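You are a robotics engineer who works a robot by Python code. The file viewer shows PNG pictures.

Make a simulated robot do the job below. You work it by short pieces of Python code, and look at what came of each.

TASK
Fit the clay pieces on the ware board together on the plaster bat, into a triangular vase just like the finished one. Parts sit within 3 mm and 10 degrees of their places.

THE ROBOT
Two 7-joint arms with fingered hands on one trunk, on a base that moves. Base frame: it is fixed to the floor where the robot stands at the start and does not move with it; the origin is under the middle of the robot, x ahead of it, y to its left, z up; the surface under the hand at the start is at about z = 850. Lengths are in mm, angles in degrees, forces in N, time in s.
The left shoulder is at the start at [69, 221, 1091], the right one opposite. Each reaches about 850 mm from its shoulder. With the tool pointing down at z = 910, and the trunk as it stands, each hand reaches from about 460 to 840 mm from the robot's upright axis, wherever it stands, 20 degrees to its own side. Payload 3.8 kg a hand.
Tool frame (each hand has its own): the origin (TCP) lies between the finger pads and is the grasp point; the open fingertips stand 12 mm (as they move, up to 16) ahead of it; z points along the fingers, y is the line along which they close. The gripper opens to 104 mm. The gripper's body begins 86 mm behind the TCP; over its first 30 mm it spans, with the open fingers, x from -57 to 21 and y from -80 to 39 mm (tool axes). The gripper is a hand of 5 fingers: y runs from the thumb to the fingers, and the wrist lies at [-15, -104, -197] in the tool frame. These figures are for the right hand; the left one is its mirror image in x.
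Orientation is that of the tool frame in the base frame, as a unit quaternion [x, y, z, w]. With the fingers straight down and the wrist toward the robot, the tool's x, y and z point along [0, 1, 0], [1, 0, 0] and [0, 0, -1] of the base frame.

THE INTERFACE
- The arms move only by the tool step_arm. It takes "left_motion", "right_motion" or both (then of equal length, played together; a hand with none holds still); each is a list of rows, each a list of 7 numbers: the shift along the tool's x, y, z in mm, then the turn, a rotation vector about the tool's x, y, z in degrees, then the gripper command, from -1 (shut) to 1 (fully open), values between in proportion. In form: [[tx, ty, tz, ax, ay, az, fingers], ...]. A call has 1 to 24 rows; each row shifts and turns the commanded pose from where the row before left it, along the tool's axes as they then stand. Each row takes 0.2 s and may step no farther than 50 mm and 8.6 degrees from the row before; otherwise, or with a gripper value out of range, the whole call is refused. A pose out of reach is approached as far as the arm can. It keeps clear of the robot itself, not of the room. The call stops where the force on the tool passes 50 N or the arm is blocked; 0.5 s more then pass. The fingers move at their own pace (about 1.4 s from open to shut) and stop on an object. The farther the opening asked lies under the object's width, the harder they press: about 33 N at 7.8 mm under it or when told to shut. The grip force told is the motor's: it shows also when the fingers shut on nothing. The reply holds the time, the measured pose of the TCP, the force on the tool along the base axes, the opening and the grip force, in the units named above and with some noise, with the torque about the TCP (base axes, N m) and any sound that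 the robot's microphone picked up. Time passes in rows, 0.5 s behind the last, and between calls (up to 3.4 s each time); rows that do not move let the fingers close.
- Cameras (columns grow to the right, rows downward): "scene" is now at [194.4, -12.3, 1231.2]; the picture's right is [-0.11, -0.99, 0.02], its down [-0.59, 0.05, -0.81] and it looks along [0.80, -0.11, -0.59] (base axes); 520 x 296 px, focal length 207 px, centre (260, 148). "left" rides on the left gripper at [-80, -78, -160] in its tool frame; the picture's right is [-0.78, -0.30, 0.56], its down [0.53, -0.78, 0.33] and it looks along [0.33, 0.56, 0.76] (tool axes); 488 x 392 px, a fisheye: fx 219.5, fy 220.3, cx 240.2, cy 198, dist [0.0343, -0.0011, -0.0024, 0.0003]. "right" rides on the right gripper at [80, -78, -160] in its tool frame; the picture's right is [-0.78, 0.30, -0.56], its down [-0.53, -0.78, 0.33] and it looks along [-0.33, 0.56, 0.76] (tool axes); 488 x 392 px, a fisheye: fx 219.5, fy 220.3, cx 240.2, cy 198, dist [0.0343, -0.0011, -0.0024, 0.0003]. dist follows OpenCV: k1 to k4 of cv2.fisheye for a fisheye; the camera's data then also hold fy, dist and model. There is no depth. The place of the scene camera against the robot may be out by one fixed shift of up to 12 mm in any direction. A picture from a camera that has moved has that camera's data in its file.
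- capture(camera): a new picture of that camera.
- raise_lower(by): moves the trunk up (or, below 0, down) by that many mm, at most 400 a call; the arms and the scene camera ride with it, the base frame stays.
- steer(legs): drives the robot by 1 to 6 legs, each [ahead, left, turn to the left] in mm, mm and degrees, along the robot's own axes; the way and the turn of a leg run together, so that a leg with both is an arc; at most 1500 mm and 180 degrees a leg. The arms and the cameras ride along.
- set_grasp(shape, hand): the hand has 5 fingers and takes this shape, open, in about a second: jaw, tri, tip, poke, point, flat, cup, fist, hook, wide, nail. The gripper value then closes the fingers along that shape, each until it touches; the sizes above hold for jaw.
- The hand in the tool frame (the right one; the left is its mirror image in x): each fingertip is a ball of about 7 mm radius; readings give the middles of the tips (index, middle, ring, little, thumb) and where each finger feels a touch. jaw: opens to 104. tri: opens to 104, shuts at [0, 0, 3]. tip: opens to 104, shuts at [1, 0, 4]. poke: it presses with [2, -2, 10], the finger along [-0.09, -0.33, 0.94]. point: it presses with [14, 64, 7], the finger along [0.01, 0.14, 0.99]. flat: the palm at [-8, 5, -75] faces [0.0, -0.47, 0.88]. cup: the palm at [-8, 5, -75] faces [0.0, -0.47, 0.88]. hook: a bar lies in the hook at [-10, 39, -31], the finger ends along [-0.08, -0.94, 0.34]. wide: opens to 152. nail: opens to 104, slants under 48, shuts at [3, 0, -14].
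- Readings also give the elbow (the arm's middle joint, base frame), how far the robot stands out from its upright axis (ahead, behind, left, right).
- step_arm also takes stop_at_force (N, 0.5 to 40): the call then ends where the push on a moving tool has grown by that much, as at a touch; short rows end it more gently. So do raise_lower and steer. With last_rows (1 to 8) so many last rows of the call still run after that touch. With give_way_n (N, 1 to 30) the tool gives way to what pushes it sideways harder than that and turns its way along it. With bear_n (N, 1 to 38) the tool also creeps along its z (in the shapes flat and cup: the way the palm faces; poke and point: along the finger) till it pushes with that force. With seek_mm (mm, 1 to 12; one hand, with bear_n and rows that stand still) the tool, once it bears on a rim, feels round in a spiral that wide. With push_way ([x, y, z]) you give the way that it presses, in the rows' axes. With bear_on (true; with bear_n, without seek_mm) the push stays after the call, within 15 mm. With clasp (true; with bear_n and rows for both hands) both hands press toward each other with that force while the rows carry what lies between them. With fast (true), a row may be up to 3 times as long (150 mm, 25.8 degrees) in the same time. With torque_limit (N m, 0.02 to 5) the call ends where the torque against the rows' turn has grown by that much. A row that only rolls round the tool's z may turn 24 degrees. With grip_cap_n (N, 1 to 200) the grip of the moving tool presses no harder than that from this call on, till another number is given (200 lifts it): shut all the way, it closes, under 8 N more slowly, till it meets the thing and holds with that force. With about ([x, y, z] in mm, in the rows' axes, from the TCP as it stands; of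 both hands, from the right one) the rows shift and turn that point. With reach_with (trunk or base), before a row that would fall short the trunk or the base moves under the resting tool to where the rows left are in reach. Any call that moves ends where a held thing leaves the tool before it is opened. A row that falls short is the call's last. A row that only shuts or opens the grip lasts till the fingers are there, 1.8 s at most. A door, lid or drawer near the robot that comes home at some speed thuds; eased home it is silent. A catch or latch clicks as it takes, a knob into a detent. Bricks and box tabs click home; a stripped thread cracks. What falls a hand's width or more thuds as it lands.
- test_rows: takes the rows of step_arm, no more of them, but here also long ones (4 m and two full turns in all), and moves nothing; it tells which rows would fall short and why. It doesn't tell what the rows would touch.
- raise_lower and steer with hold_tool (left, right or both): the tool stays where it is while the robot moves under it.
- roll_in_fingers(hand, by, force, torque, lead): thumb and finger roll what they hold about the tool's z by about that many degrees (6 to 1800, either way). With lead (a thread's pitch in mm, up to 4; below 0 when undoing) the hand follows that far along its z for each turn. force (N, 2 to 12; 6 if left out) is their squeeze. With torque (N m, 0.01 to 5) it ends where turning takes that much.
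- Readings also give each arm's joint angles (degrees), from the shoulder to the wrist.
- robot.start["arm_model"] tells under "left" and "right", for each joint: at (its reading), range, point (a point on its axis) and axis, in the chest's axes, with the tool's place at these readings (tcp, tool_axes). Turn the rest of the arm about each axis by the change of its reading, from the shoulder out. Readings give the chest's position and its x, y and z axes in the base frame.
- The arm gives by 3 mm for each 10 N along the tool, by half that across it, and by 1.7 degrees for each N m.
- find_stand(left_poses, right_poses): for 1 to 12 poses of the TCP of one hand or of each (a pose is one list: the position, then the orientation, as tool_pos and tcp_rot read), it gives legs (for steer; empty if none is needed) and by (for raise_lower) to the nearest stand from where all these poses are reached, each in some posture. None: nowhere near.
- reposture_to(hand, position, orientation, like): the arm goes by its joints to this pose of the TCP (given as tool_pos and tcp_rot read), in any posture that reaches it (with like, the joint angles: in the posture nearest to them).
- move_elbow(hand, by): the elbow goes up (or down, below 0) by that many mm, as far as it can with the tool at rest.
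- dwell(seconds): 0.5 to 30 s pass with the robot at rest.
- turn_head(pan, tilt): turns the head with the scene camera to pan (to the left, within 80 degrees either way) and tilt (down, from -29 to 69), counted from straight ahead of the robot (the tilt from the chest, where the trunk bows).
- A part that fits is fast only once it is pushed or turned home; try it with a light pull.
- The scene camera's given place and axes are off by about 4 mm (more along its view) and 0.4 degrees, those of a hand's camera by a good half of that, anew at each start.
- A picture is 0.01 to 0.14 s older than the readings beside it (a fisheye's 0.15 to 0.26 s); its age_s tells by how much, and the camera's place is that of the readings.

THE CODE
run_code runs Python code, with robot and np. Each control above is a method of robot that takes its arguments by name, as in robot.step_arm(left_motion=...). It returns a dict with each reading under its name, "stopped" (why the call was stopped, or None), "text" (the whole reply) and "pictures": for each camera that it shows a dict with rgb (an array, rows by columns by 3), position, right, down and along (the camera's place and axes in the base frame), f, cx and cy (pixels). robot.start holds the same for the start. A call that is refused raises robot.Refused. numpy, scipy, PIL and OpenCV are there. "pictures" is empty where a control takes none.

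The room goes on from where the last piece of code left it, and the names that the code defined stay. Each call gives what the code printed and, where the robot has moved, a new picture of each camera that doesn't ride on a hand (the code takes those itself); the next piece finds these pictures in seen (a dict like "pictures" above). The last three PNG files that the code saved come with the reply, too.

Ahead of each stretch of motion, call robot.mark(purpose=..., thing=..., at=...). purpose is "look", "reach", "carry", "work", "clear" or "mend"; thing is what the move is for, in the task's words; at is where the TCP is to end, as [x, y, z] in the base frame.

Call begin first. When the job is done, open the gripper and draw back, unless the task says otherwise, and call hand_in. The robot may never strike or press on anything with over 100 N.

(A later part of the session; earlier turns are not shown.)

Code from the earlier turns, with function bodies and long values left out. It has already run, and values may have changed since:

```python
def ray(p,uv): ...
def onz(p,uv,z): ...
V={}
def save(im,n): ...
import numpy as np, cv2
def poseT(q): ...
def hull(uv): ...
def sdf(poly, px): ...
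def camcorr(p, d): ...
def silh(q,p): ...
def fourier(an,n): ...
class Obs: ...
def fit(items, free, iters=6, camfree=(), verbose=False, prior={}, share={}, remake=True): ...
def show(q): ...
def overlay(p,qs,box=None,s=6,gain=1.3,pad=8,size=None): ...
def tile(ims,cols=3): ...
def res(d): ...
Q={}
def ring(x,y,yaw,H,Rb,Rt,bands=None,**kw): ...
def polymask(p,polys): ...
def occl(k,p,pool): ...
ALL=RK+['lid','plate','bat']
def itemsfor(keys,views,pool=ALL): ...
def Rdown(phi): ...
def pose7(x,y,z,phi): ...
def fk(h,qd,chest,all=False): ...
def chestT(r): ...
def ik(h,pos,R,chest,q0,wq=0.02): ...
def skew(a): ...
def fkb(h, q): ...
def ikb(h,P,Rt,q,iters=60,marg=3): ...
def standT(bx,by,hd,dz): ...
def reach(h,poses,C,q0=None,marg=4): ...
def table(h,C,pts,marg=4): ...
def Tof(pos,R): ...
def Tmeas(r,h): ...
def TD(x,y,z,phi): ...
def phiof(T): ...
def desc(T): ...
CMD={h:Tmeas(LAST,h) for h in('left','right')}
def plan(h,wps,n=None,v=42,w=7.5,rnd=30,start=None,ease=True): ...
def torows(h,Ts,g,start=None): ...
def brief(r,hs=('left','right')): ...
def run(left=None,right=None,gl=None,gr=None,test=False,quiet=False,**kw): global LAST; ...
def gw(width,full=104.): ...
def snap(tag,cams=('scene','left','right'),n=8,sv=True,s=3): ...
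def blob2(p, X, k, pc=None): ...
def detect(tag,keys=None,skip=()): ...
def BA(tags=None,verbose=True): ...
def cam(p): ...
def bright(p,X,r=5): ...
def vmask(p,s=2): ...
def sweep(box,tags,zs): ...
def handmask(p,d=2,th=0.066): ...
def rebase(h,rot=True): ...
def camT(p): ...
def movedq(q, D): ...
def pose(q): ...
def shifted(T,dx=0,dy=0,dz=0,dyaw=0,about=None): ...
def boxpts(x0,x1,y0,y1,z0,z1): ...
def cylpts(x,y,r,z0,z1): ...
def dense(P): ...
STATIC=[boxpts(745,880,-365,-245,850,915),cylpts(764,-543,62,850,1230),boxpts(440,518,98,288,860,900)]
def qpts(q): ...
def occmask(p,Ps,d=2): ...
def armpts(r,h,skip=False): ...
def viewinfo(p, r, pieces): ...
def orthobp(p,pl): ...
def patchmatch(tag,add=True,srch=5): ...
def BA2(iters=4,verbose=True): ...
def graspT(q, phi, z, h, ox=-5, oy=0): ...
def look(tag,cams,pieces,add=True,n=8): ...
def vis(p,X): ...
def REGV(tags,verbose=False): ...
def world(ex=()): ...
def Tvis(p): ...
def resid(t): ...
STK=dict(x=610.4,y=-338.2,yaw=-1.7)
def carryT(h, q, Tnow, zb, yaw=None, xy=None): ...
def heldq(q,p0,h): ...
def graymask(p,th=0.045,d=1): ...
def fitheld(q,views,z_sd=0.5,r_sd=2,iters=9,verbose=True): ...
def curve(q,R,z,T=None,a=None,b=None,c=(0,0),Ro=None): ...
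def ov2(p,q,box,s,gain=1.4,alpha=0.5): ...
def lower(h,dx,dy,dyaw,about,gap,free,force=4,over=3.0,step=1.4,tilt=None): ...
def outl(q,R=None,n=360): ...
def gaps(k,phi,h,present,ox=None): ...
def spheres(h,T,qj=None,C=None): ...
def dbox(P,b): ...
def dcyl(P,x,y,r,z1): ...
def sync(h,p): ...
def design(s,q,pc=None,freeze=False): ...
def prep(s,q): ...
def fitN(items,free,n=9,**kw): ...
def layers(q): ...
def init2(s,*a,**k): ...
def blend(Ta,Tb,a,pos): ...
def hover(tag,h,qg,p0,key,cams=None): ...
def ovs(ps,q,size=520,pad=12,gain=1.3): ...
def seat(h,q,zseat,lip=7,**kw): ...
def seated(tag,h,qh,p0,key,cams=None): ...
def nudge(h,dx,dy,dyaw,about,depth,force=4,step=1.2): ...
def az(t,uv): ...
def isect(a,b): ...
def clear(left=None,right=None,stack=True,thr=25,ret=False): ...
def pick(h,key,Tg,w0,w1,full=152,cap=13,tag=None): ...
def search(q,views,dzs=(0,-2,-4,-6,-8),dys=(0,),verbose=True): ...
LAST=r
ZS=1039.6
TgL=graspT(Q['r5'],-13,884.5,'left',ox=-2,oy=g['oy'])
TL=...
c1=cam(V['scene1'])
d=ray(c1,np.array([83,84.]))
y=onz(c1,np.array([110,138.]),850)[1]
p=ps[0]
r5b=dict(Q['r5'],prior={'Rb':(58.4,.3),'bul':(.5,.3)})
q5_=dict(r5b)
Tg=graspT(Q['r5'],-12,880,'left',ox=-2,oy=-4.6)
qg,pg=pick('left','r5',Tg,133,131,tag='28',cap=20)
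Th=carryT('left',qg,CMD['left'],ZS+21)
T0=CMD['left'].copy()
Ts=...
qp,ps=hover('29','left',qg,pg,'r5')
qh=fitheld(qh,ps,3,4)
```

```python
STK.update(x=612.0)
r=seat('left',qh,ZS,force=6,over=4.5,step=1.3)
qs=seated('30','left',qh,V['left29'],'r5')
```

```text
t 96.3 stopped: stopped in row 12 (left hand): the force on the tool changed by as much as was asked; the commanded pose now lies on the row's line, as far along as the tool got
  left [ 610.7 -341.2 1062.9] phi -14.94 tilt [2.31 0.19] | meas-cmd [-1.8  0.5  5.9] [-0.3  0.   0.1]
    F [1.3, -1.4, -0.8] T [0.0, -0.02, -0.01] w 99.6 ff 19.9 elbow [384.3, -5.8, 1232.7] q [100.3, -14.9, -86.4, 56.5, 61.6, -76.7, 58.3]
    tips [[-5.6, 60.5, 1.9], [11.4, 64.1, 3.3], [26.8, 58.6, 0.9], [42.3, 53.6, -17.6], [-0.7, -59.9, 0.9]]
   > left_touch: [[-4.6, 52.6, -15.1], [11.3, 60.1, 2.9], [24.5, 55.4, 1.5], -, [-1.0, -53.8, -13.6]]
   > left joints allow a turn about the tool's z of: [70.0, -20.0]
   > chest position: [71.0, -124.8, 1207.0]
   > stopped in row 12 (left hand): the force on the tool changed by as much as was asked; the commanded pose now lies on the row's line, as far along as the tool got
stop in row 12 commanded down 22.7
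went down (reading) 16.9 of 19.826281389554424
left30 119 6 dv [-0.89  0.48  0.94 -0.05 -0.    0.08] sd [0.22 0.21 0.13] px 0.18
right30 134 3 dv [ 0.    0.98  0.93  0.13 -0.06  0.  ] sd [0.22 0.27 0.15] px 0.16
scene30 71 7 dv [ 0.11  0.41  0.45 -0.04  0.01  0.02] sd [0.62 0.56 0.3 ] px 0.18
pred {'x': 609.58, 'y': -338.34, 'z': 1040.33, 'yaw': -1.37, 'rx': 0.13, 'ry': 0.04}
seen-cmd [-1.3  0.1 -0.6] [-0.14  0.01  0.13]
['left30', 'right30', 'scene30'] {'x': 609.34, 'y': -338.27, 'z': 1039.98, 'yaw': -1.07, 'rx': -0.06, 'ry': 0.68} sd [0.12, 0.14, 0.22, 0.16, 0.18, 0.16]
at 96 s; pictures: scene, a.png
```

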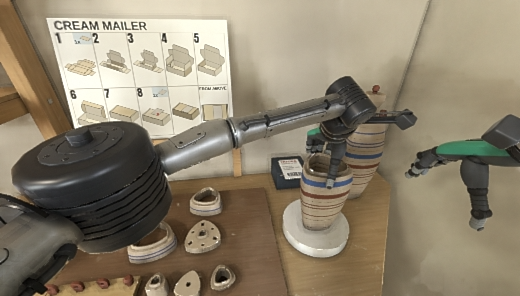

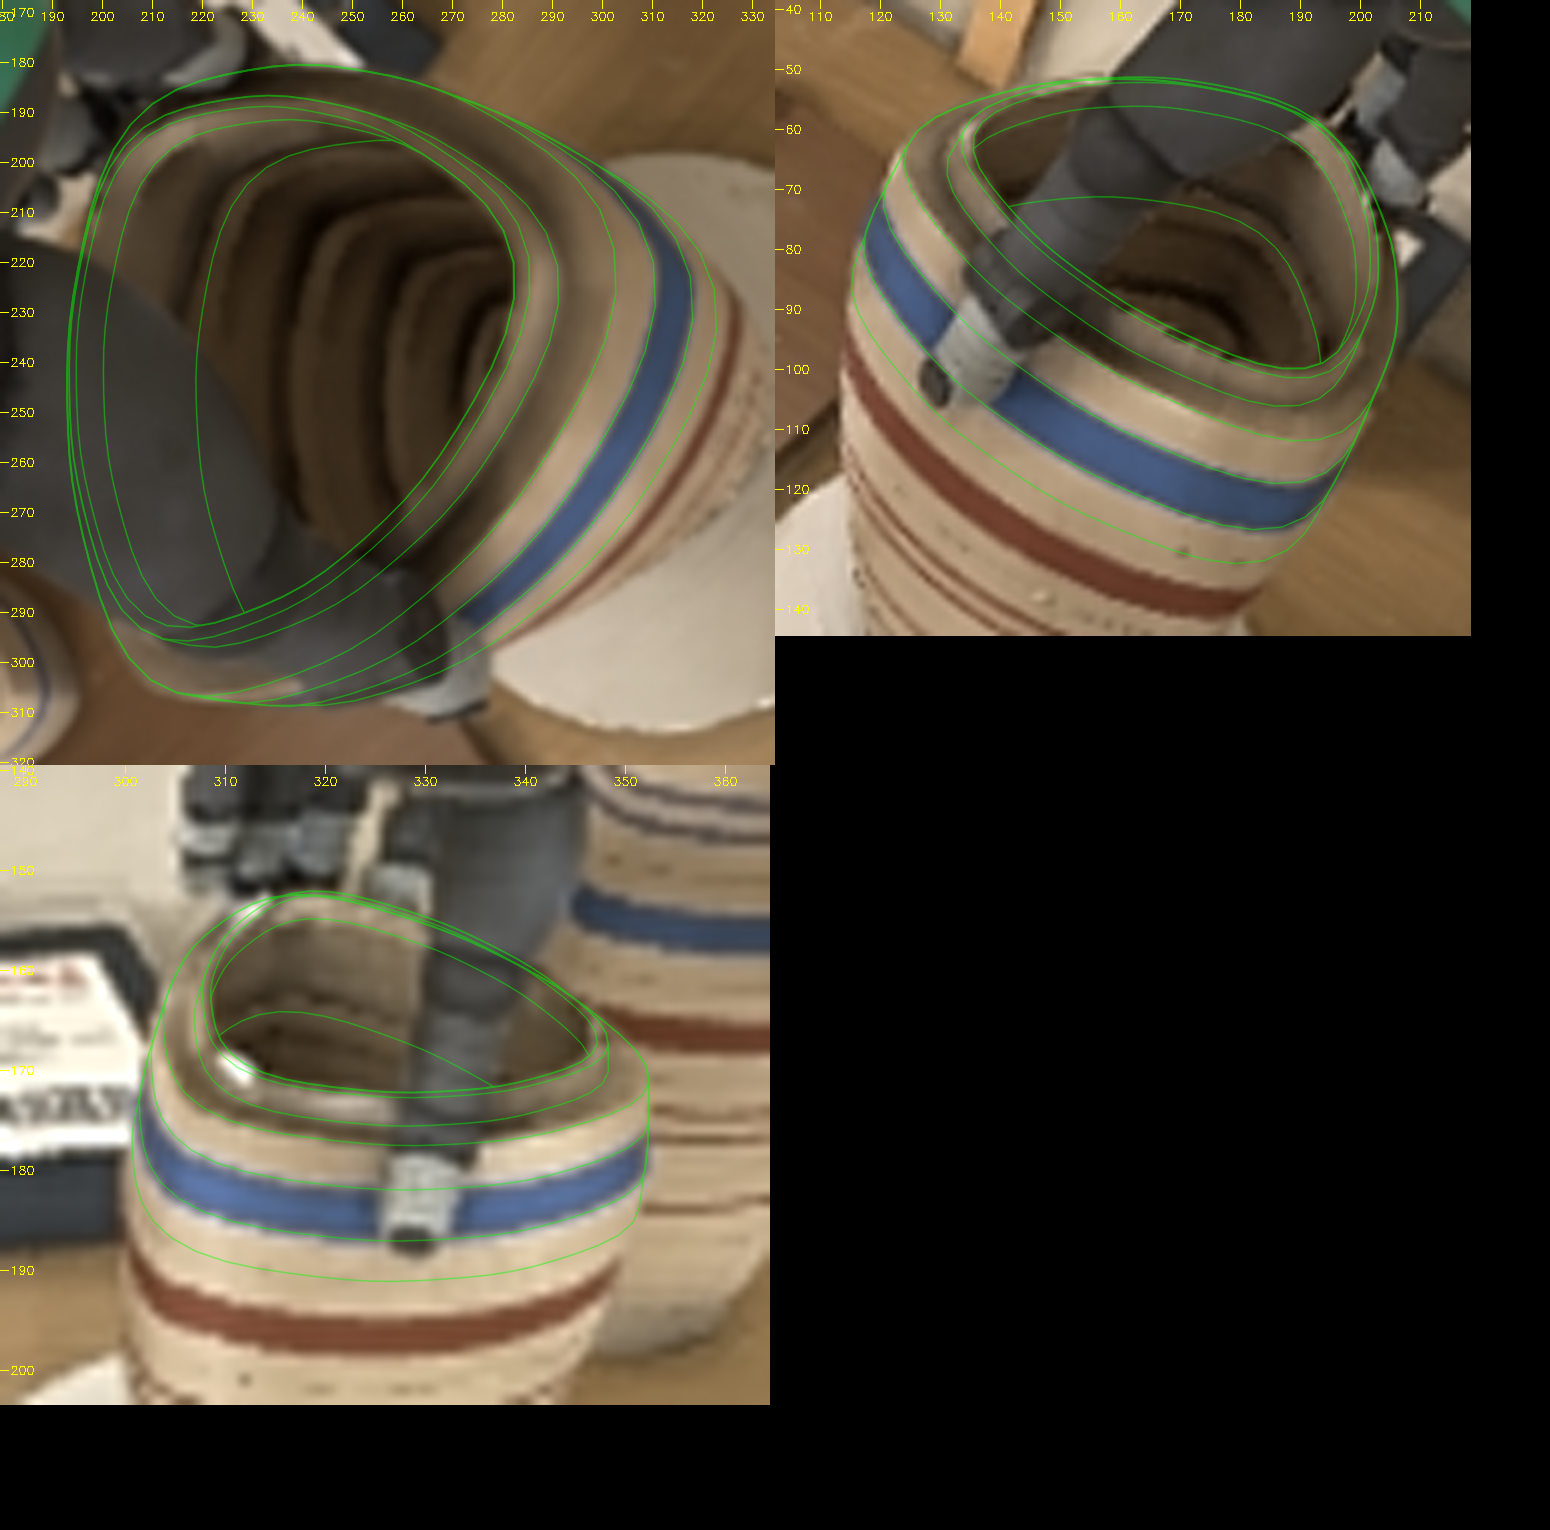

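```python
import inspect
brief(LAST)
print(desc(CMD['left']))
Q['r5_board']=dict(Q['r5'])
pres=['r6','r7','plate','neck','flare','lid']
for phi in (-12,-6,0,3,8):
    print(phi,gaps('r6',phi,'left',pres,ox=-2))
print(ALL, STATIC)
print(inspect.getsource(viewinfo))
```

```text
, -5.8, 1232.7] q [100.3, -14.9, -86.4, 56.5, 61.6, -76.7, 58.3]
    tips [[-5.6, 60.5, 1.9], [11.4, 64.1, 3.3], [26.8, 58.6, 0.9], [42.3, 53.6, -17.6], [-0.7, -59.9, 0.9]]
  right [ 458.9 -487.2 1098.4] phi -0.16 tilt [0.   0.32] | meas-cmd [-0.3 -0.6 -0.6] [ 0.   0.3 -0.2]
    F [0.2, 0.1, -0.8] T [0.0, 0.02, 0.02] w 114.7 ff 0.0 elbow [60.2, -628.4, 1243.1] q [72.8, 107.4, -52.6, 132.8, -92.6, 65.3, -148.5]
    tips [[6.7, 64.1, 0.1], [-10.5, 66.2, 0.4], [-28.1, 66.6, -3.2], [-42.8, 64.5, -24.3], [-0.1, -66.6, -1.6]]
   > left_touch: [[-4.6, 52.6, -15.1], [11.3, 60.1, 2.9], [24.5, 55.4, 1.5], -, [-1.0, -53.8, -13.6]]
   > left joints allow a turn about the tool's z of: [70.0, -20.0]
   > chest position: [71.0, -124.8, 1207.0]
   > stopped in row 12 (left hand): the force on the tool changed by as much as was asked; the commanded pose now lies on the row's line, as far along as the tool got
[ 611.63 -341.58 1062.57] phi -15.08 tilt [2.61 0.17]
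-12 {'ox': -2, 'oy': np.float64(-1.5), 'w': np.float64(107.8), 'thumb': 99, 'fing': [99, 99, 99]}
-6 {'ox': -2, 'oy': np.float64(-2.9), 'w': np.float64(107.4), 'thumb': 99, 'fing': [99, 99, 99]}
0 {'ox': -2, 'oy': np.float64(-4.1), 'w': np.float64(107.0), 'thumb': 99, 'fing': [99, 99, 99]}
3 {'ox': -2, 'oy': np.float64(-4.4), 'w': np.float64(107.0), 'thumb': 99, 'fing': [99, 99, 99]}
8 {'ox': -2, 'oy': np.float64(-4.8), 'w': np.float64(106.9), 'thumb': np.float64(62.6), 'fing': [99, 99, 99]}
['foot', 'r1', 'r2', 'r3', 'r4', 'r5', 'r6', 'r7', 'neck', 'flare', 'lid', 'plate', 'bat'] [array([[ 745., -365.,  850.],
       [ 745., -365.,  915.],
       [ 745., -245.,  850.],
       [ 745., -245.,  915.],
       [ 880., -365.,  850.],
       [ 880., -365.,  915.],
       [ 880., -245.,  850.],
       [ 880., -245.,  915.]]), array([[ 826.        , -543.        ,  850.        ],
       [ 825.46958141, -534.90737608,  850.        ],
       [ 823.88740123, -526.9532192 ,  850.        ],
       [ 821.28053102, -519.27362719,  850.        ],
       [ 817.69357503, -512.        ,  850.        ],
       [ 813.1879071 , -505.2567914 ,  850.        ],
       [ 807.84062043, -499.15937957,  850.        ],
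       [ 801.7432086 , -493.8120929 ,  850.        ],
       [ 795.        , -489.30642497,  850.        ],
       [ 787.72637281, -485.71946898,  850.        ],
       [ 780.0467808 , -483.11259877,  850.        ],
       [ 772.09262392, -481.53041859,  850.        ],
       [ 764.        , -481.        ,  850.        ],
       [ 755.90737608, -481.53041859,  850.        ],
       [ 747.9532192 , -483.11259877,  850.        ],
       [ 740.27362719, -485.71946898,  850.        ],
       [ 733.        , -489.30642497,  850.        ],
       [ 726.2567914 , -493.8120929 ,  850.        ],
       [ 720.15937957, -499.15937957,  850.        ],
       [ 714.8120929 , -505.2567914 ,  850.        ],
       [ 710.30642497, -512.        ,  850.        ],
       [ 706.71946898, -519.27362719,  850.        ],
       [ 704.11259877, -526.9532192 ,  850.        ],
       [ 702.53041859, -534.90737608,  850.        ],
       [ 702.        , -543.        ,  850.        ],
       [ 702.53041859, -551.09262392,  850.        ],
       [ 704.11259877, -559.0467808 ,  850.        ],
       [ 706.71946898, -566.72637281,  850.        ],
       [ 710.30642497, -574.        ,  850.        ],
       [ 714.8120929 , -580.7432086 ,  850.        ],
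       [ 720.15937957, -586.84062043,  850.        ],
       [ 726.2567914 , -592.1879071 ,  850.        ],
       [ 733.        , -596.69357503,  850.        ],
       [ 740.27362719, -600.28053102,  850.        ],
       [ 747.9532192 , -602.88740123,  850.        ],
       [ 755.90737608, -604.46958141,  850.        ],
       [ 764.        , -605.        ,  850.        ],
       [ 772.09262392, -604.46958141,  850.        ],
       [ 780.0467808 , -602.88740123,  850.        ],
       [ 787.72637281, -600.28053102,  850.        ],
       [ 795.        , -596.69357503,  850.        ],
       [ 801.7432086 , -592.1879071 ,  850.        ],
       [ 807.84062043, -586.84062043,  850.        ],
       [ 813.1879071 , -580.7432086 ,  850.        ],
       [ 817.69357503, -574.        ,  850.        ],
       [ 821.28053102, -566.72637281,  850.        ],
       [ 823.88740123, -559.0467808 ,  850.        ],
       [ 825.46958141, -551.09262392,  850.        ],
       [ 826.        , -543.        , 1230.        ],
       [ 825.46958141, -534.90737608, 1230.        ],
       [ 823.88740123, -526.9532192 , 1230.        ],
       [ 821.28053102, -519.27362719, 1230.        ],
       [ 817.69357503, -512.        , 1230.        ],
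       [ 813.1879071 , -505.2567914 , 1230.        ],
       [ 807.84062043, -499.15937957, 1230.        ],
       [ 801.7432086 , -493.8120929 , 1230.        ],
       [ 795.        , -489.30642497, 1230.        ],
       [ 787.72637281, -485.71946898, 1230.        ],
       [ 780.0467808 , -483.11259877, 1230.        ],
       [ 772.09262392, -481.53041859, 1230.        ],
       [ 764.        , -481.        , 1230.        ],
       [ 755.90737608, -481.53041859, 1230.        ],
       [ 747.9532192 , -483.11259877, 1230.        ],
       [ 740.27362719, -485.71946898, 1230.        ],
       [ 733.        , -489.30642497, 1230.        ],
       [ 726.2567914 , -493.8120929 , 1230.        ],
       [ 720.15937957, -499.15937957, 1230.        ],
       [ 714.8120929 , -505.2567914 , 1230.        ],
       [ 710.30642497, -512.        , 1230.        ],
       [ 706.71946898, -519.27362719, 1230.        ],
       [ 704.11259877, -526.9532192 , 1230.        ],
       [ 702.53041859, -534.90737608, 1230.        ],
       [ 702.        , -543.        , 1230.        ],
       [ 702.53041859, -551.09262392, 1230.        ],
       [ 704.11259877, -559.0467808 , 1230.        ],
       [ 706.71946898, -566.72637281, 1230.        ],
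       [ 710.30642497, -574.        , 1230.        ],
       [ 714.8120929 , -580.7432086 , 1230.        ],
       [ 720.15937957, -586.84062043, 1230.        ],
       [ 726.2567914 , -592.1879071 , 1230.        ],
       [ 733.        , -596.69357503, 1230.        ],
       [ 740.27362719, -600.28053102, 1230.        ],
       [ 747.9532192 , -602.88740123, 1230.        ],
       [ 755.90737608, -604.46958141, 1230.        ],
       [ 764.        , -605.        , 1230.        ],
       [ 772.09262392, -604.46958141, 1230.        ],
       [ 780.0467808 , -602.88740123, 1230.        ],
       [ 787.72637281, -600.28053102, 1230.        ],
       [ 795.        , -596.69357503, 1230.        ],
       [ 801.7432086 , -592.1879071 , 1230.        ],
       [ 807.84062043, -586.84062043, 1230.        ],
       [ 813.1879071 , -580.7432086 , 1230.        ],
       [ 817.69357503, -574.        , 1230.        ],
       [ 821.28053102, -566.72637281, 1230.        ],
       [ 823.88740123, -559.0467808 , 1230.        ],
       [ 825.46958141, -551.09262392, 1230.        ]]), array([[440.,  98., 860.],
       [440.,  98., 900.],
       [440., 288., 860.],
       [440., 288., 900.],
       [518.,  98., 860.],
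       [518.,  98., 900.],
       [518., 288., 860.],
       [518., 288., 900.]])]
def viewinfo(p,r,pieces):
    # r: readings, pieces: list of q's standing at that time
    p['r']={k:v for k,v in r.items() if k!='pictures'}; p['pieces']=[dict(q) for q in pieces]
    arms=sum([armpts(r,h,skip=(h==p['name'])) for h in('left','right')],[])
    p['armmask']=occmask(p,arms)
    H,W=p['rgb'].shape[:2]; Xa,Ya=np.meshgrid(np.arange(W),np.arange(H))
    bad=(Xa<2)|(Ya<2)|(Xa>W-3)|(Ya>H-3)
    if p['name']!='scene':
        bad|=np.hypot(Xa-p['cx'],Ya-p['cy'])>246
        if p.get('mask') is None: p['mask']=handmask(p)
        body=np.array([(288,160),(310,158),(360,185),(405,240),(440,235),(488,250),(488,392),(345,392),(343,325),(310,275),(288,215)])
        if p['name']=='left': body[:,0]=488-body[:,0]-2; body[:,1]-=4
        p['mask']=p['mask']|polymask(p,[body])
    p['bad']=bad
at 96 s; pictures: none, as the robot has not moved
```

```python
Q['r5']=dict(qs,prior={},rx=0,ry=0)
STK['top']=1082.6; ZS=1075.6
Q['r6']['zb']=17.7; Q['r7']['zb']=17.7; Q['r6']['bs']=1.2; Q['r6']['bw']=0.9
T0=CMD['left']
Tg6=graspT(Q['r6'],2,882,'left',ox=-2,oy=-4.3)
Th=shifted(Tg6,0,0,50)
T1=shifted(T0,0,0,52)
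T2=blend(T1,Th,0.35,[608,-200,1112])
Ts=[T0,T0]+plan('left',[T1,T2,shifted(Th,0,-25,45),Th],rnd=25,n=20)+[Th]
g=[gw(124,152),gw(136,152)]+[gw(136,152)]*21
run(left=Ts,gl=g,test=True)
clear(left=Ts)
for T in Ts: print(desc(T))
```

```text
23 rows: every row is in reach
left fingertips at the last pose, as now bent (base frame): [[666.0, 99.0, 929.0], [670.0, 116.0, 928.0], [664.0, 132.0, 930.0], [657.0, 148.0, 948.0], [546.0, 101.0, 930.0]]
{'left-stack': (-8.0, 0, 'tip'), 'arms': (39.8, 1, 'camera/knuckle')}
[ 611.63 -341.58 1062.57] phi -15.08 tilt [2.61 0.17]
[ 611.63 -341.58 1062.57] phi -15.08 tilt [2.61 0.17]
[ 611.63 -341.58 1071.31] phi -15.08 tilt [2.61 0.17]
[ 611.62 -341.25 1092.19] phi -15.07 tilt [2.61 0.17]
[ 611.31 -329.23 1111.15] phi -14.56 tilt [2.53 0.18]
[ 610.59 -301.25 1113.84] phi -13.38 tilt [2.35 0.19]
[ 609.79 -270.07 1113.27] phi -12.07 tilt [2.15 0.2 ]
[ 609.   -238.88 1112.71] phi -10.75 tilt [1.94 0.2 ]
[ 608.27 -208.07 1110.6 ] phi -9.46 tilt [1.74 0.2 ]
[ 607.85 -178.88 1101.66] phi -8.27 tilt [1.56 0.2 ]
[ 607.63 -150.8  1088.1 ] phi -7.14 tilt [1.39 0.19]
[ 607.42 -122.74 1074.47] phi -6.02 tilt [1.22 0.18]
[ 607.21  -94.68 1060.84] phi -4.90 tilt [1.05 0.16]
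[ 607.    -66.62 1047.21] phi -3.78 tilt [0.87 0.14]
[ 606.79  -38.55 1033.57] phi -2.66 tilt [0.7  0.12]
[ 606.58  -10.49 1019.94] phi -1.53 tilt [0.53 0.1 ]
[ 606.37   17.57 1006.31] phi -0.41 tilt [0.36 0.07]
[606.16  45.64 992.68] phi 0.71 tilt [0.19 0.04]
[605.99  71.68 976.92] phi 1.66 tilt [0.05 0.01]
[605.92  90.79 953.82] phi 2.00 tilt [0. 0.]
[605.92  99.88 937.45] phi 2.00 tilt [0. 0.]
[605.92 102.91 932.  ] phi 2.00 tilt [0. 0.]
[605.92 102.91 932.  ] phi 2.00 tilt [0. 0.]
at 96 s; pictures: scene
```

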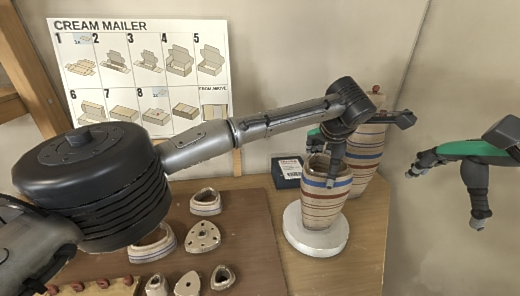

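```python
robot.mark(purpose='clear',thing='wide blue ring',at=[611,-330,1112])
r=run(left=Ts[:5],gl=g[:5],quiet=True) if False else None
robot.mark(purpose='reach',thing='double blue ring',at=[float(v) for v in Tg6[:3,3]])
r=run(left=Ts,gl=g)
ps=look('31',('left','right','scene'),world())
for p in ps:
    if p['name']=='scene': p['mask']=graymask(p)
pl,pr,psn=ps
q=dict(Q['r6'],prior={'Rb':(54.5,0.5),'Rt':(50,0.5)})
fit([(q,[(pl,),(psn,)])],[['x','y','yaw','Rb','Rt']],iters=6); print(show(q) if 0 else pose(q),q['Rb'],q['Rt'])
q5=fitheld(Q['r5'],[pr,psn],1,1,iters=6)
sync('left',pl)
save(tile(ovs([pl,psn],q,700)+ovs([pr,psn],q5,700),2),'a.png')
```

```text
t 102.4 stopped: None
  left [605.9 102.4 933.1] phi 1.94 tilt [0.08 0.08] | meas-cmd [-0.  -0.5  1.1] [ 0.1  0.1 -0.1]
    F [-0.1, 1.2, 0.4] T [-0.04, 0.0, 0.0] w 136.3 ff 0.2 elbow [272.4, 341.2, 1179.8] q [87.2, 62.6, -93.6, 111.8, 50.2, -61.1, 62.7]
    tips [[-6.3, 75.1, -7.4], [11.3, 75.3, -6.7], [28.6, 76.1, -9.7], [42.8, 68.6, -28.4], [0.0, -76.9, -7.9]]
   > left joints allow a turn about the tool's z of: [200.0, -130.0]
   > chest position: [70.8, -124.4, 1206.9]
left31 59 7 dv [-1.72 -1.7  -3.3  -0.14 -0.09 -0.01] sd [0.2  0.19 0.12] px 0.33
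right31 138 3 dv [ 0.14  1.01  0.7   0.15 -0.07  0.  ] sd [0.22 0.24 0.15] px 0.15
scene31 65 7 dv [ 0.17  0.51  0.17 -0.02 -0.01  0.02] sd [0.63 0.57 0.32] px 0.18
{'x': 602.21, 'y': 105.56, 'z': 862.05, 'yaw': 14.29, 'rx': 0.0, 'ry': 0.0} 55.24398820730167 49.703025081328775
['right31', 'scene31'] {'x': 609.51, 'y': -337.87, 'z': 1040.18, 'yaw': -1.81, 'rx': -0.12, 'ry': -0.04} sd [0.26, 0.21, 0.34, 0.23, 0.23, 0.17]
seen-cmd [-0.6 -3.1  5.7] [-0.01  0.05  0.03]
at 102 s; pictures: scene, a.png
```

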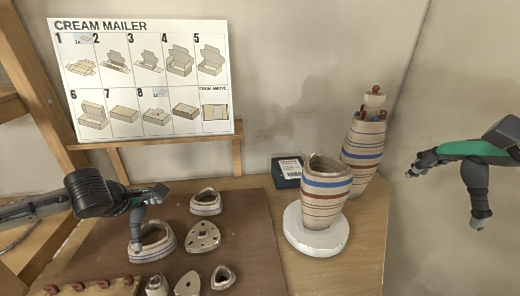

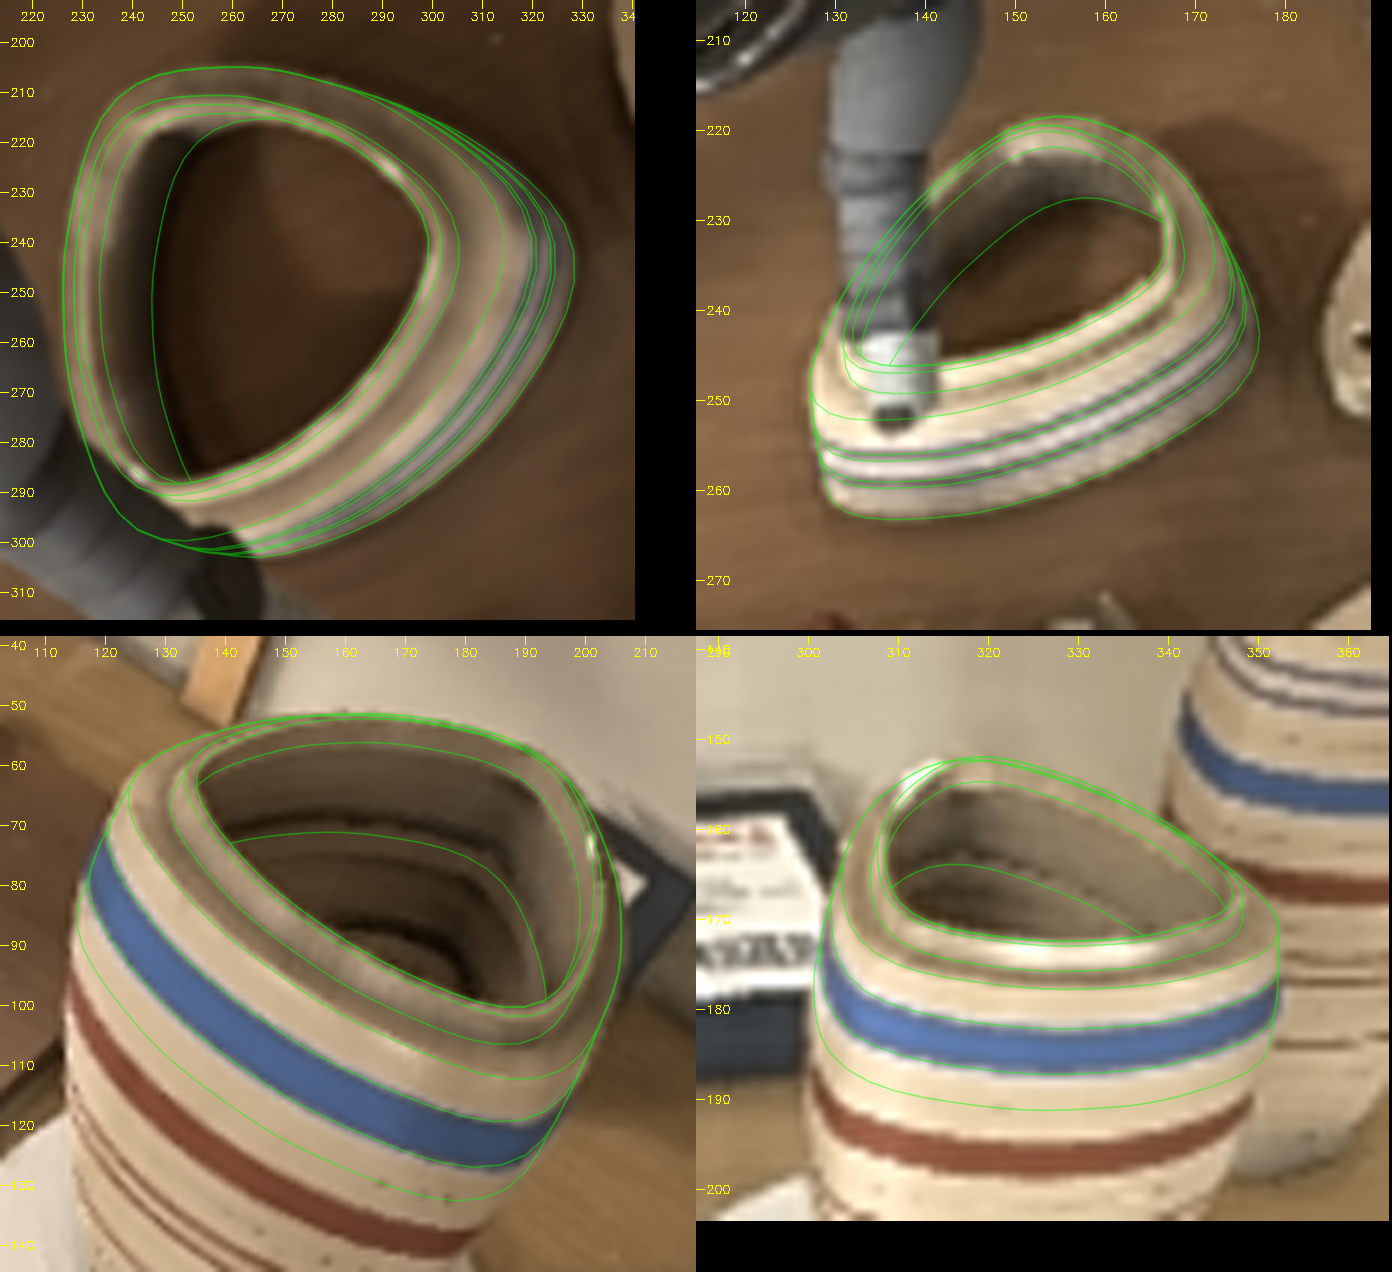

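```python
Q['r6'].update({k:q[k] for k in('x','y','yaw','Rb','Rt')},prior={})
Q['r5']=dict(q5,prior={})
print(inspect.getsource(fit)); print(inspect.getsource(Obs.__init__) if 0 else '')
names=['r5','r4','r3','r2','r1','foot']
for i,k in enumerate(names[1:],1):
    qq=dict(Q[k]); qq['prior']={'z':(qq['z'],1)}
    above=[Q[j] for j in names[:i]]
    views=[]
    for p in (pr,psn):
        views.append((p,above))
    try:
        sd,O=fit([(qq,views)],[['x','y','yaw','z']],iters=6); print(k,pose(qq),sd)
    except Exception as e: print(k,'err',e)
```

```text
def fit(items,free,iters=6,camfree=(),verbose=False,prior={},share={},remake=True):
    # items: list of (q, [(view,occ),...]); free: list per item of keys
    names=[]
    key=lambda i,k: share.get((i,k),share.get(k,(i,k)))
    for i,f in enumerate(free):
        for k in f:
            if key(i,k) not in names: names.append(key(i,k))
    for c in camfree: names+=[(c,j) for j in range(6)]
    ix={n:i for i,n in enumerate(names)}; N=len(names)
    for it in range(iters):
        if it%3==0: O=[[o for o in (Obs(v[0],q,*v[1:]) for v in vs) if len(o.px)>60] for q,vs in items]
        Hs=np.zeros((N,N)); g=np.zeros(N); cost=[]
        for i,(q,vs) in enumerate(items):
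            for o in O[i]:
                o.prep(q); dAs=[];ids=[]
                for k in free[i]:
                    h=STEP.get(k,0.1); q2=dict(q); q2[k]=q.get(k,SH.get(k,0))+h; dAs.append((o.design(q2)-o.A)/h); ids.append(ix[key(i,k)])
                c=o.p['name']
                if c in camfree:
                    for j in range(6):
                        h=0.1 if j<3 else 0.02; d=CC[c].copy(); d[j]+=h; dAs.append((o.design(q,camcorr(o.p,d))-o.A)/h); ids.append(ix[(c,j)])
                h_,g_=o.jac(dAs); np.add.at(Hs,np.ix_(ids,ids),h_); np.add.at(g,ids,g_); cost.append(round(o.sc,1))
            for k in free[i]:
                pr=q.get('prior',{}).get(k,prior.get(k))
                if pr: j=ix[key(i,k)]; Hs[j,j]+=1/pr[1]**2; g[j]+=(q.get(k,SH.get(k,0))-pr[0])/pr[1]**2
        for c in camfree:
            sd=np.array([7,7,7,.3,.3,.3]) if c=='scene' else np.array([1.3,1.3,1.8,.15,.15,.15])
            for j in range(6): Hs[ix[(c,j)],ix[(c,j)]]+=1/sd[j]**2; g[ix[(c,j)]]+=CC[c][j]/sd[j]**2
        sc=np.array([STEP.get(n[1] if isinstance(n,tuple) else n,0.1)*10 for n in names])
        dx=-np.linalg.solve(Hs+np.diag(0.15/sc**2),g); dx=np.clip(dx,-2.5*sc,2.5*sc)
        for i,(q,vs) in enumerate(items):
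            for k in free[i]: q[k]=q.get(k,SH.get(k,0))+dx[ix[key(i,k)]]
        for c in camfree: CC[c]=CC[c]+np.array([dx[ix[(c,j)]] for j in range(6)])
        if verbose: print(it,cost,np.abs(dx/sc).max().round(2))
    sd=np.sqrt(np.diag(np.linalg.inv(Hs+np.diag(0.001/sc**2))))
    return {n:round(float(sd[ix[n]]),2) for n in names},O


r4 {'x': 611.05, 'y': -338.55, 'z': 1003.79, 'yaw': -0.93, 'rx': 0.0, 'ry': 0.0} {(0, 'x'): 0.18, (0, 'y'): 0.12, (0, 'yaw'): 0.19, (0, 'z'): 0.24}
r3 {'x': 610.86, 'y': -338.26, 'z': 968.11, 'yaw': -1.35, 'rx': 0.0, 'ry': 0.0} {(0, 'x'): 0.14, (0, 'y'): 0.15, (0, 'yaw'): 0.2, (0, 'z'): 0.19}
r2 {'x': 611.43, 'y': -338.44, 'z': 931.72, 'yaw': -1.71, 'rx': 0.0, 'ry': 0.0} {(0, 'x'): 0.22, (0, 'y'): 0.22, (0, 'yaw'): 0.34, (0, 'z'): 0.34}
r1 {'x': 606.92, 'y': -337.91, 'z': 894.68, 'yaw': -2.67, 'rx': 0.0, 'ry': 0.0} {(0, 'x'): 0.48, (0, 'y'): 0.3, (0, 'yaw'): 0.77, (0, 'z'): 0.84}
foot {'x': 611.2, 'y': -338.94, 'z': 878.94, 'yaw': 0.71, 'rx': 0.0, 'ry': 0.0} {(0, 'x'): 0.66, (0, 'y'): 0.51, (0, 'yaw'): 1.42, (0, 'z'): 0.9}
at 102 s; pictures: none, as the robot has not moved
```

```python
Q['r4'].update(x=611.05,y=-338.55,z=1003.8)
STK.update(x=610.2,y=-338.1,yaw=-1.5); ZS=1075.8
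gp=gaps('r6',2,'left',pres,ox=-2); print(gp)
Tg6=graspT(Q['r6'],2,882,'left',ox=-2,oy=gp['oy'])
robot.mark(purpose='reach',thing='double blue ring',at=[float(v) for v in Tg6[:3,3]])
qg,pg=pick('left','r6',Tg6,134,118,152,20,'32')
```

```text
{'ox': -2, 'oy': np.float64(-4.4), 'w': np.float64(106.4), 'thumb': 99, 'fing': [99, 99, 99]}
t 104.8 stopped: None
  left [606.5 105.6 878.3] phi 1.78 tilt [-0.08 -0.24] | meas-cmd [-0.2  1.9 -3.7] [-0.1 -0.2 -0.2]
    F [-2.1, 0.3, 3.1] T [-0.03, -0.09, 0.01] w 97.8 ff 20.4 elbow [274.9, 338.1, 1166.6] q [83.0, 61.1, -97.5, 108.6, 43.6, -55.1, 66.6]
    tips [[-6.8, 60.8, 2.4], [11.1, 59.3, 2.9], [26.9, 54.6, 0.6], [43.0, 53.7, -16.9], [-0.3, -59.9, 1.1]]
   > left_touch: [[-5.8, 47.3, -18.9], [12.1, 54.1, 3.4], -, -, [-1.6, -50.1, -18.8]]
   > left joints allow a turn about the tool's z of: [190.0, -140.0]
   > chest position: [70.6, -126.4, 1207.0]
left32 48 7 dv [ 0.29 -0.17  0.92 -0.04 -0.12  0.  ] sd [0.12 0.1  0.08] px 0.49
{'x': 601.48, 'y': 105.4, 'z': 862.05, 'yaw': 16.08, 'rx': 0.0, 'ry': 0.0}
seen-cmd [-0.6  1.4 -2. ] [-0.02 -0.2   0.04]
at 105 s; pictures: scene, a.png
```

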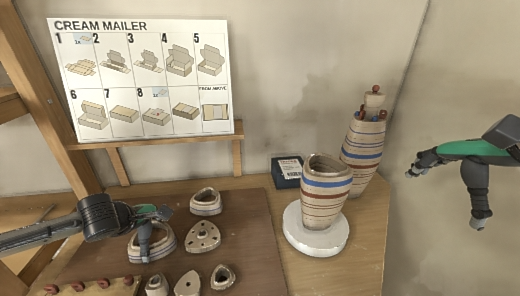

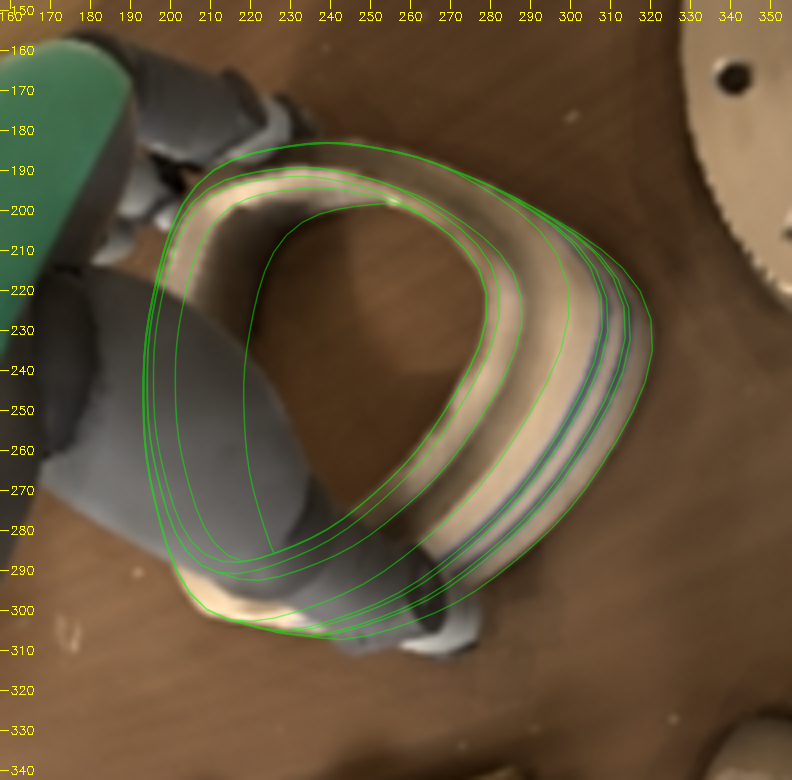

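```python
def tohover(h,qg,zb,lift=60,via=None,n=20,yaw=None,xy=None,ext=8):
    T0=CMD[h].copy(); Th=carryT(h,qg,T0,zb,yaw=yaw,xy=xy)
    T1=shifted(T0,0,0,lift); Tv=blend(T1,Th,0.8,via if via is not None else [Th[0,3]-4,Th[1,3]+135,Th[2,3]+ext])
    return plan(h,[T1,Tv,shifted(Th,0,0,ext*0.5),Th],rnd=25,n=n)+[Th]*2,Th
Ts,Th=tohover('left',qg,ZS+22)
run(left=Ts,test=True); clear(left=Ts)
for T in Ts[::2]: print(desc(T))
```

```text
22 rows: every row is in reach
left fingertips at the last pose, as now bent (base frame): [[671.0, -362.0, 1111.0], [675.0, -344.0, 1110.0], [676.0, -328.0, 1113.0], [679.0, -312.0, 1130.0], [558.0, -323.0, 1113.0]]
{'arms': (80.7, 19, 'camera/camera')}
[606.23 104.66 889.43] phi 2.00 tilt [0. 0.]
[606.33  97.86 938.48] phi 1.69 tilt [0. 0.]
[607.    48.98 973.63] phi -0.53 tilt [0. 0.]
[ 607.75   -5.2  1005.76] phi -2.99 tilt [0. 0.]
[ 608.5   -59.39 1037.89] phi -5.45 tilt [0. 0.]
[ 609.25 -113.57 1070.01] phi -7.91 tilt [0. 0.]
[ 609.99 -167.76 1102.14] phi -10.36 tilt [0. 0.]
[ 611.1  -224.73 1123.46] phi -12.56 tilt [0. 0.]
[ 612.95 -287.59 1121.93] phi -14.21 tilt [0. 0.]
[ 614.42 -337.13 1119.65] phi -15.50 tilt [0. 0.]
[ 614.51 -340.24 1116.37] phi -15.58 tilt [0. 0.]
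at 105 s; pictures: scene
```

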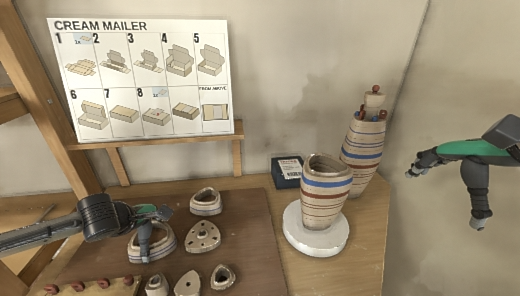

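```python
robot.mark(purpose='carry',thing='double blue ring',at=[float(v) for v in shifted(Th,0,0,-22)[:3,3]])
r=run(left=Ts)
qp,ps=hover('33','left',qg,pg,'r6')
qh=search(qp,ps); p33=V['left33']
save(tile(ovs(ps,qh,780),2),'a.png')
```

```text
t 109.6 stopped: None
  left [ 616.7 -338.9 1113.6] phi -15.69 tilt [-0.32 -0.53] | meas-cmd [ 2.2  1.3 -2.8] [-0.3 -0.5 -0.1]
    F [0.8, 1.5, 3.1] T [-0.1, -0.19, 0.07] w 95.3 ff 20.7 elbow [380.6, 0.8, 1267.4] q [108.1, -13.3, -87.8, 55.9, 70.3, -74.7, 56.9]
    tips [[-4.5, 47.4, 6.3], [10.9, 54.4, 4.1], [27.9, 53.6, 1.1], [42.9, 50.0, -15.1], [1.3, -54.5, 3.5]]
   > left_touch: [[-4.9, 42.4, -4.1], [11.1, 49.4, 3.8], [25.7, 50.4, 0.7], -, [1.3, -49.7, -1.2]]
   > left joints allow a turn about the tool's z of: [70.0, -20.0]
   > chest position: [72.5, -124.9, 1206.1]
left33 106 6 dv [-0.9   0.11  1.57 -0.   -0.11  0.06] sd [0.28 0.31 0.22] px 0.2
right33 135 3 dv [ 0.21  0.93  0.5   0.14 -0.06  0.01] sd [0.22 0.24 0.15] px 0.16
scene33 67 7 dv [-0.18  0.55  0.46 -0.02  0.02 -0.01] sd [0.62 0.56 0.3 ] px 0.18
pred {'x': 612.24, 'y': -336.87, 'z': 1095.71, 'yaw': -1.64, 'rx': -0.15, 'ry': -0.45}
seen-cmd [ 1.8  1.7 -2.6] [-0.23 -0.64 -0.1 ]
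0 {'x': 612.62, 'y': -335.31, 'z': 1094.03, 'yaw': -1.84, 'rx': 1.11, 'ry': 0.47} 8.454
-2 {'x': 612.65, 'y': -334.72, 'z': 1091.9, 'yaw': -0.02, 'rx': 1.51, 'ry': 0.39} 8.281
-4 {'x': 613.08, 'y': -334.59, 'z': 1090.05, 'yaw': -0.75, 'rx': 1.64, 'ry': -0.25} 8.097
-6 {'x': 613.01, 'y': -335.02, 'z': 1089.09, 'yaw': 0.58, 'rx': 0.53, 'ry': -1.03} 8.106
-8 {'x': 611.52, 'y': -335.35, 'z': 1087.39, 'yaw': 0.97, 'rx': -0.19, 'ry': 0.14} 8.0
['left33', 'right33', 'scene33'] {'x': 611.2, 'y': -333.54, 'z': 1086.08, 'yaw': 1.54, 'rx': -1.56, 'ry': 0.96} sd [0.21, 0.18, 0.35, 0.22, 0.18, 0.17]
at 110 s; pictures: scene, a.png
```

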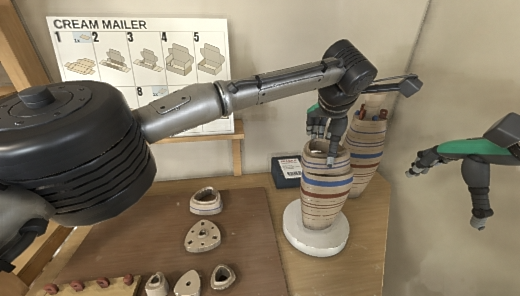

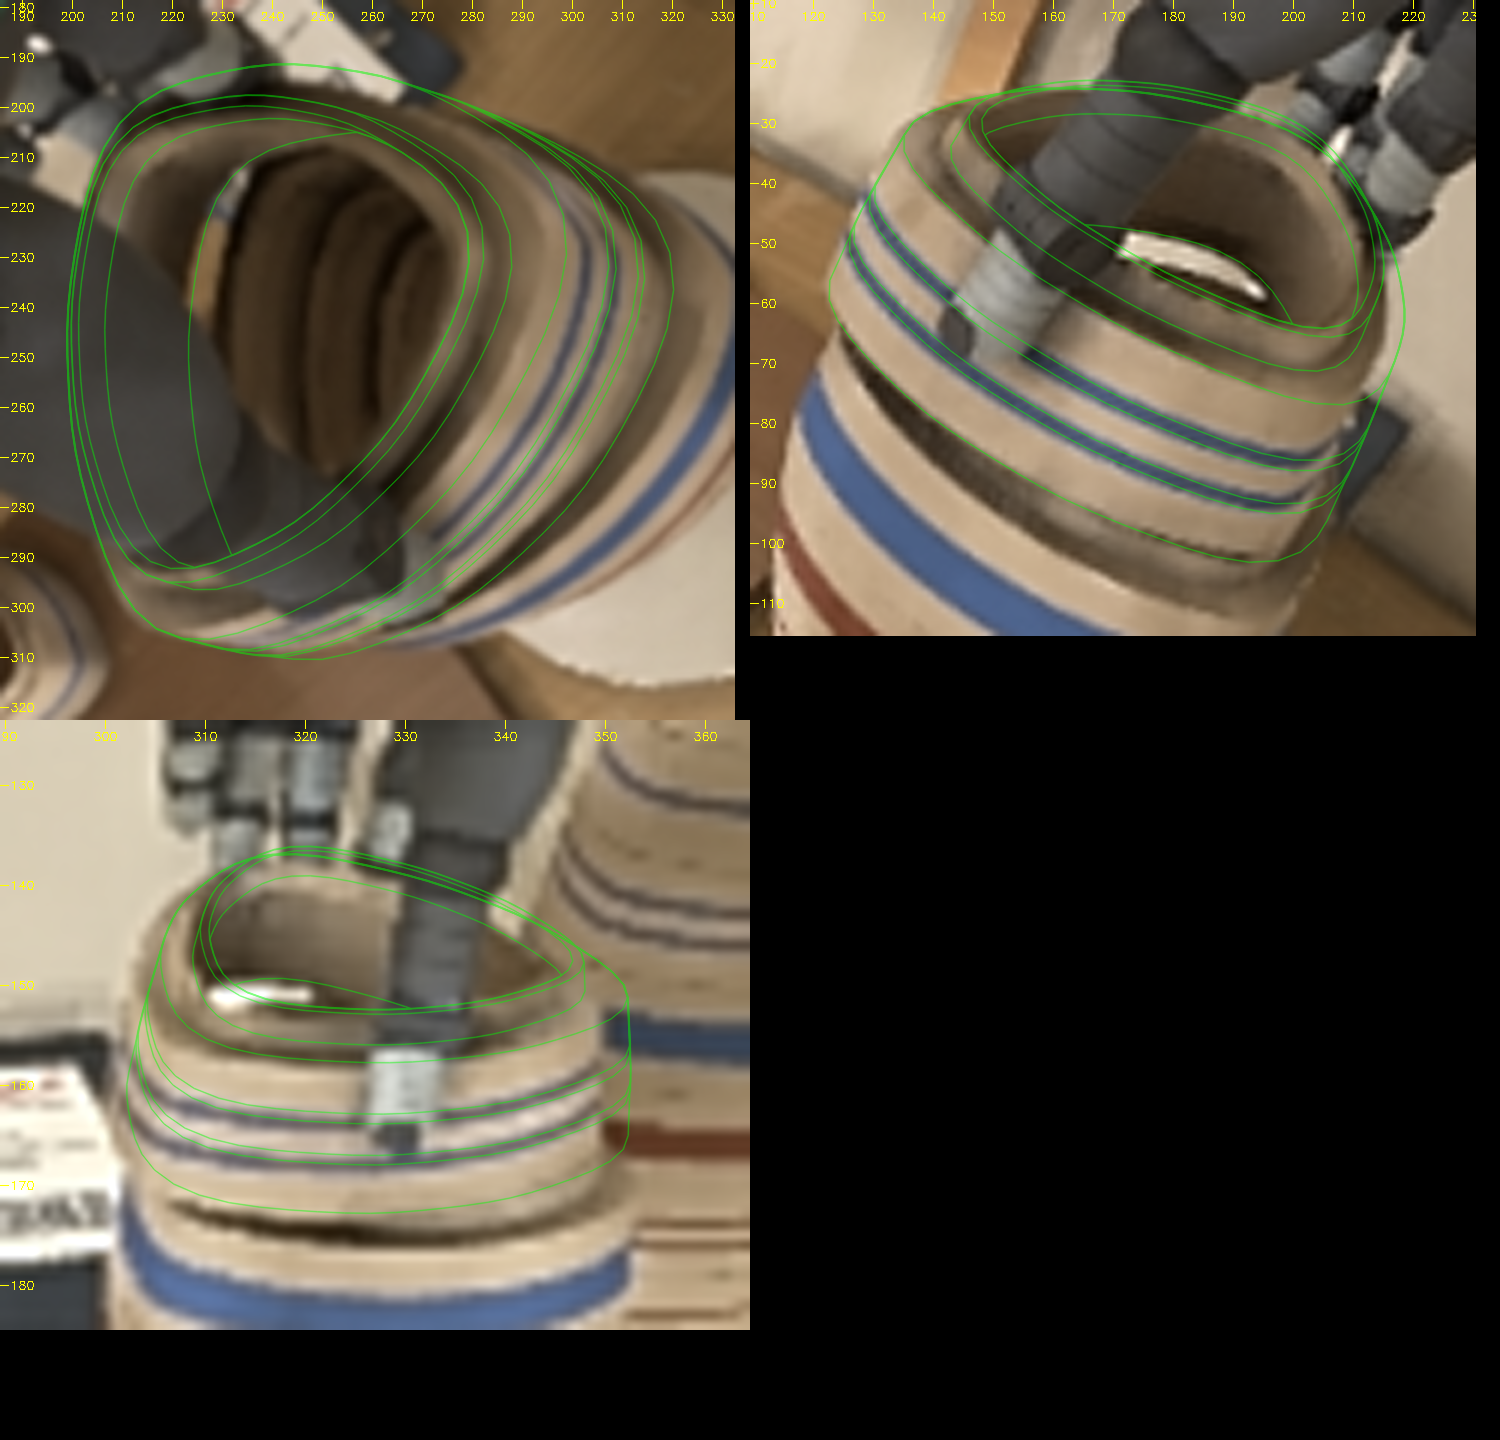

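```python
res=[]
for dz in (-8,-11,-14):
  for dy in (2,6):
    for rx in (-4,0):
        q2=fitheld(dict(qp,z=qp['z']+dz,y=qp['y']+dy,x=qp['x']-1,rx=rx,ry=0,yaw=0),ps,4,4,iters=6,verbose=False); c=0
        for p in ps:
            o=Obs(p,q2)
            if len(o.px)>60: o.prep(q2); c+=np.log(np.mean(np.minimum(np.linalg.norm(o.r,axis=1),30)))
        res.append((c,q2)); print(dz,dy,rx,pose(q2),round(c,3))
qh=fitheld(min(res,key=lambda a:a[0])[1],ps,4,4,iters=9)
save(tile(ovs(ps,qh,780),2),'a.png')
```

```text
-8 2 -4 {'x': 613.31, 'y': -331.32, 'z': 1083.81, 'yaw': -1.03, 'rx': -2.31, 'ry': 1.28} 7.512
-8 2 0 {'x': 610.9, 'y': -333.65, 'z': 1086.55, 'yaw': 0.7, 'rx': -1.85, 'ry': 0.66} 7.827
-8 6 -4 {'x': 614.58, 'y': -329.87, 'z': 1082.55, 'yaw': -0.54, 'rx': -2.02, 'ry': 1.22} 7.319
-8 6 0 {'x': 612.68, 'y': -330.93, 'z': 1084.49, 'yaw': -1.82, 'rx': -2.33, 'ry': 0.87} 7.52
-11 2 -4 {'x': 612.11, 'y': -331.62, 'z': 1084.41, 'yaw': -1.25, 'rx': -2.72, 'ry': 1.2} 7.574
-11 2 0 {'x': 612.8, 'y': -331.43, 'z': 1082.68, 'yaw': 0.17, 'rx': 1.79, 'ry': -0.09} 7.847
-11 6 -4 {'x': 612.98, 'y': -330.78, 'z': 1083.72, 'yaw': -1.47, 'rx': -2.77, 'ry': 0.94} 7.476
-11 6 0 {'x': 612.34, 'y': -330.68, 'z': 1083.61, 'yaw': -1.58, 'rx': -0.68, 'ry': 0.15} 7.71
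-14 2 -4 {'x': 612.18, 'y': -332.96, 'z': 1079.87, 'yaw': -2.62, 'rx': -2.6, 'ry': 0.7} 7.955
-14 2 0 {'x': 612.59, 'y': -331.49, 'z': 1081.5, 'yaw': -1.93, 'rx': 1.58, 'ry': -0.32} 7.917
-14 6 -4 {'x': 612.08, 'y': -331.15, 'z': 1083.42, 'yaw': -1.85, 'rx': -3.03, 'ry': -1.06} 7.744
-14 6 0 {'x': 612.66, 'y': -329.99, 'z': 1082.17, 'yaw': -0.79, 'rx': 1.09, 'ry': -0.79} 7.727
['left33', 'right33', 'scene33'] {'x': 614.81, 'y': -329.79, 'z': 1082.17, 'yaw': -0.38, 'rx': -1.9, 'ry': 1.31} sd [0.13, 0.11, 0.24, 0.12, 0.13, 0.12]
at 110 s; pictures: a.png
```

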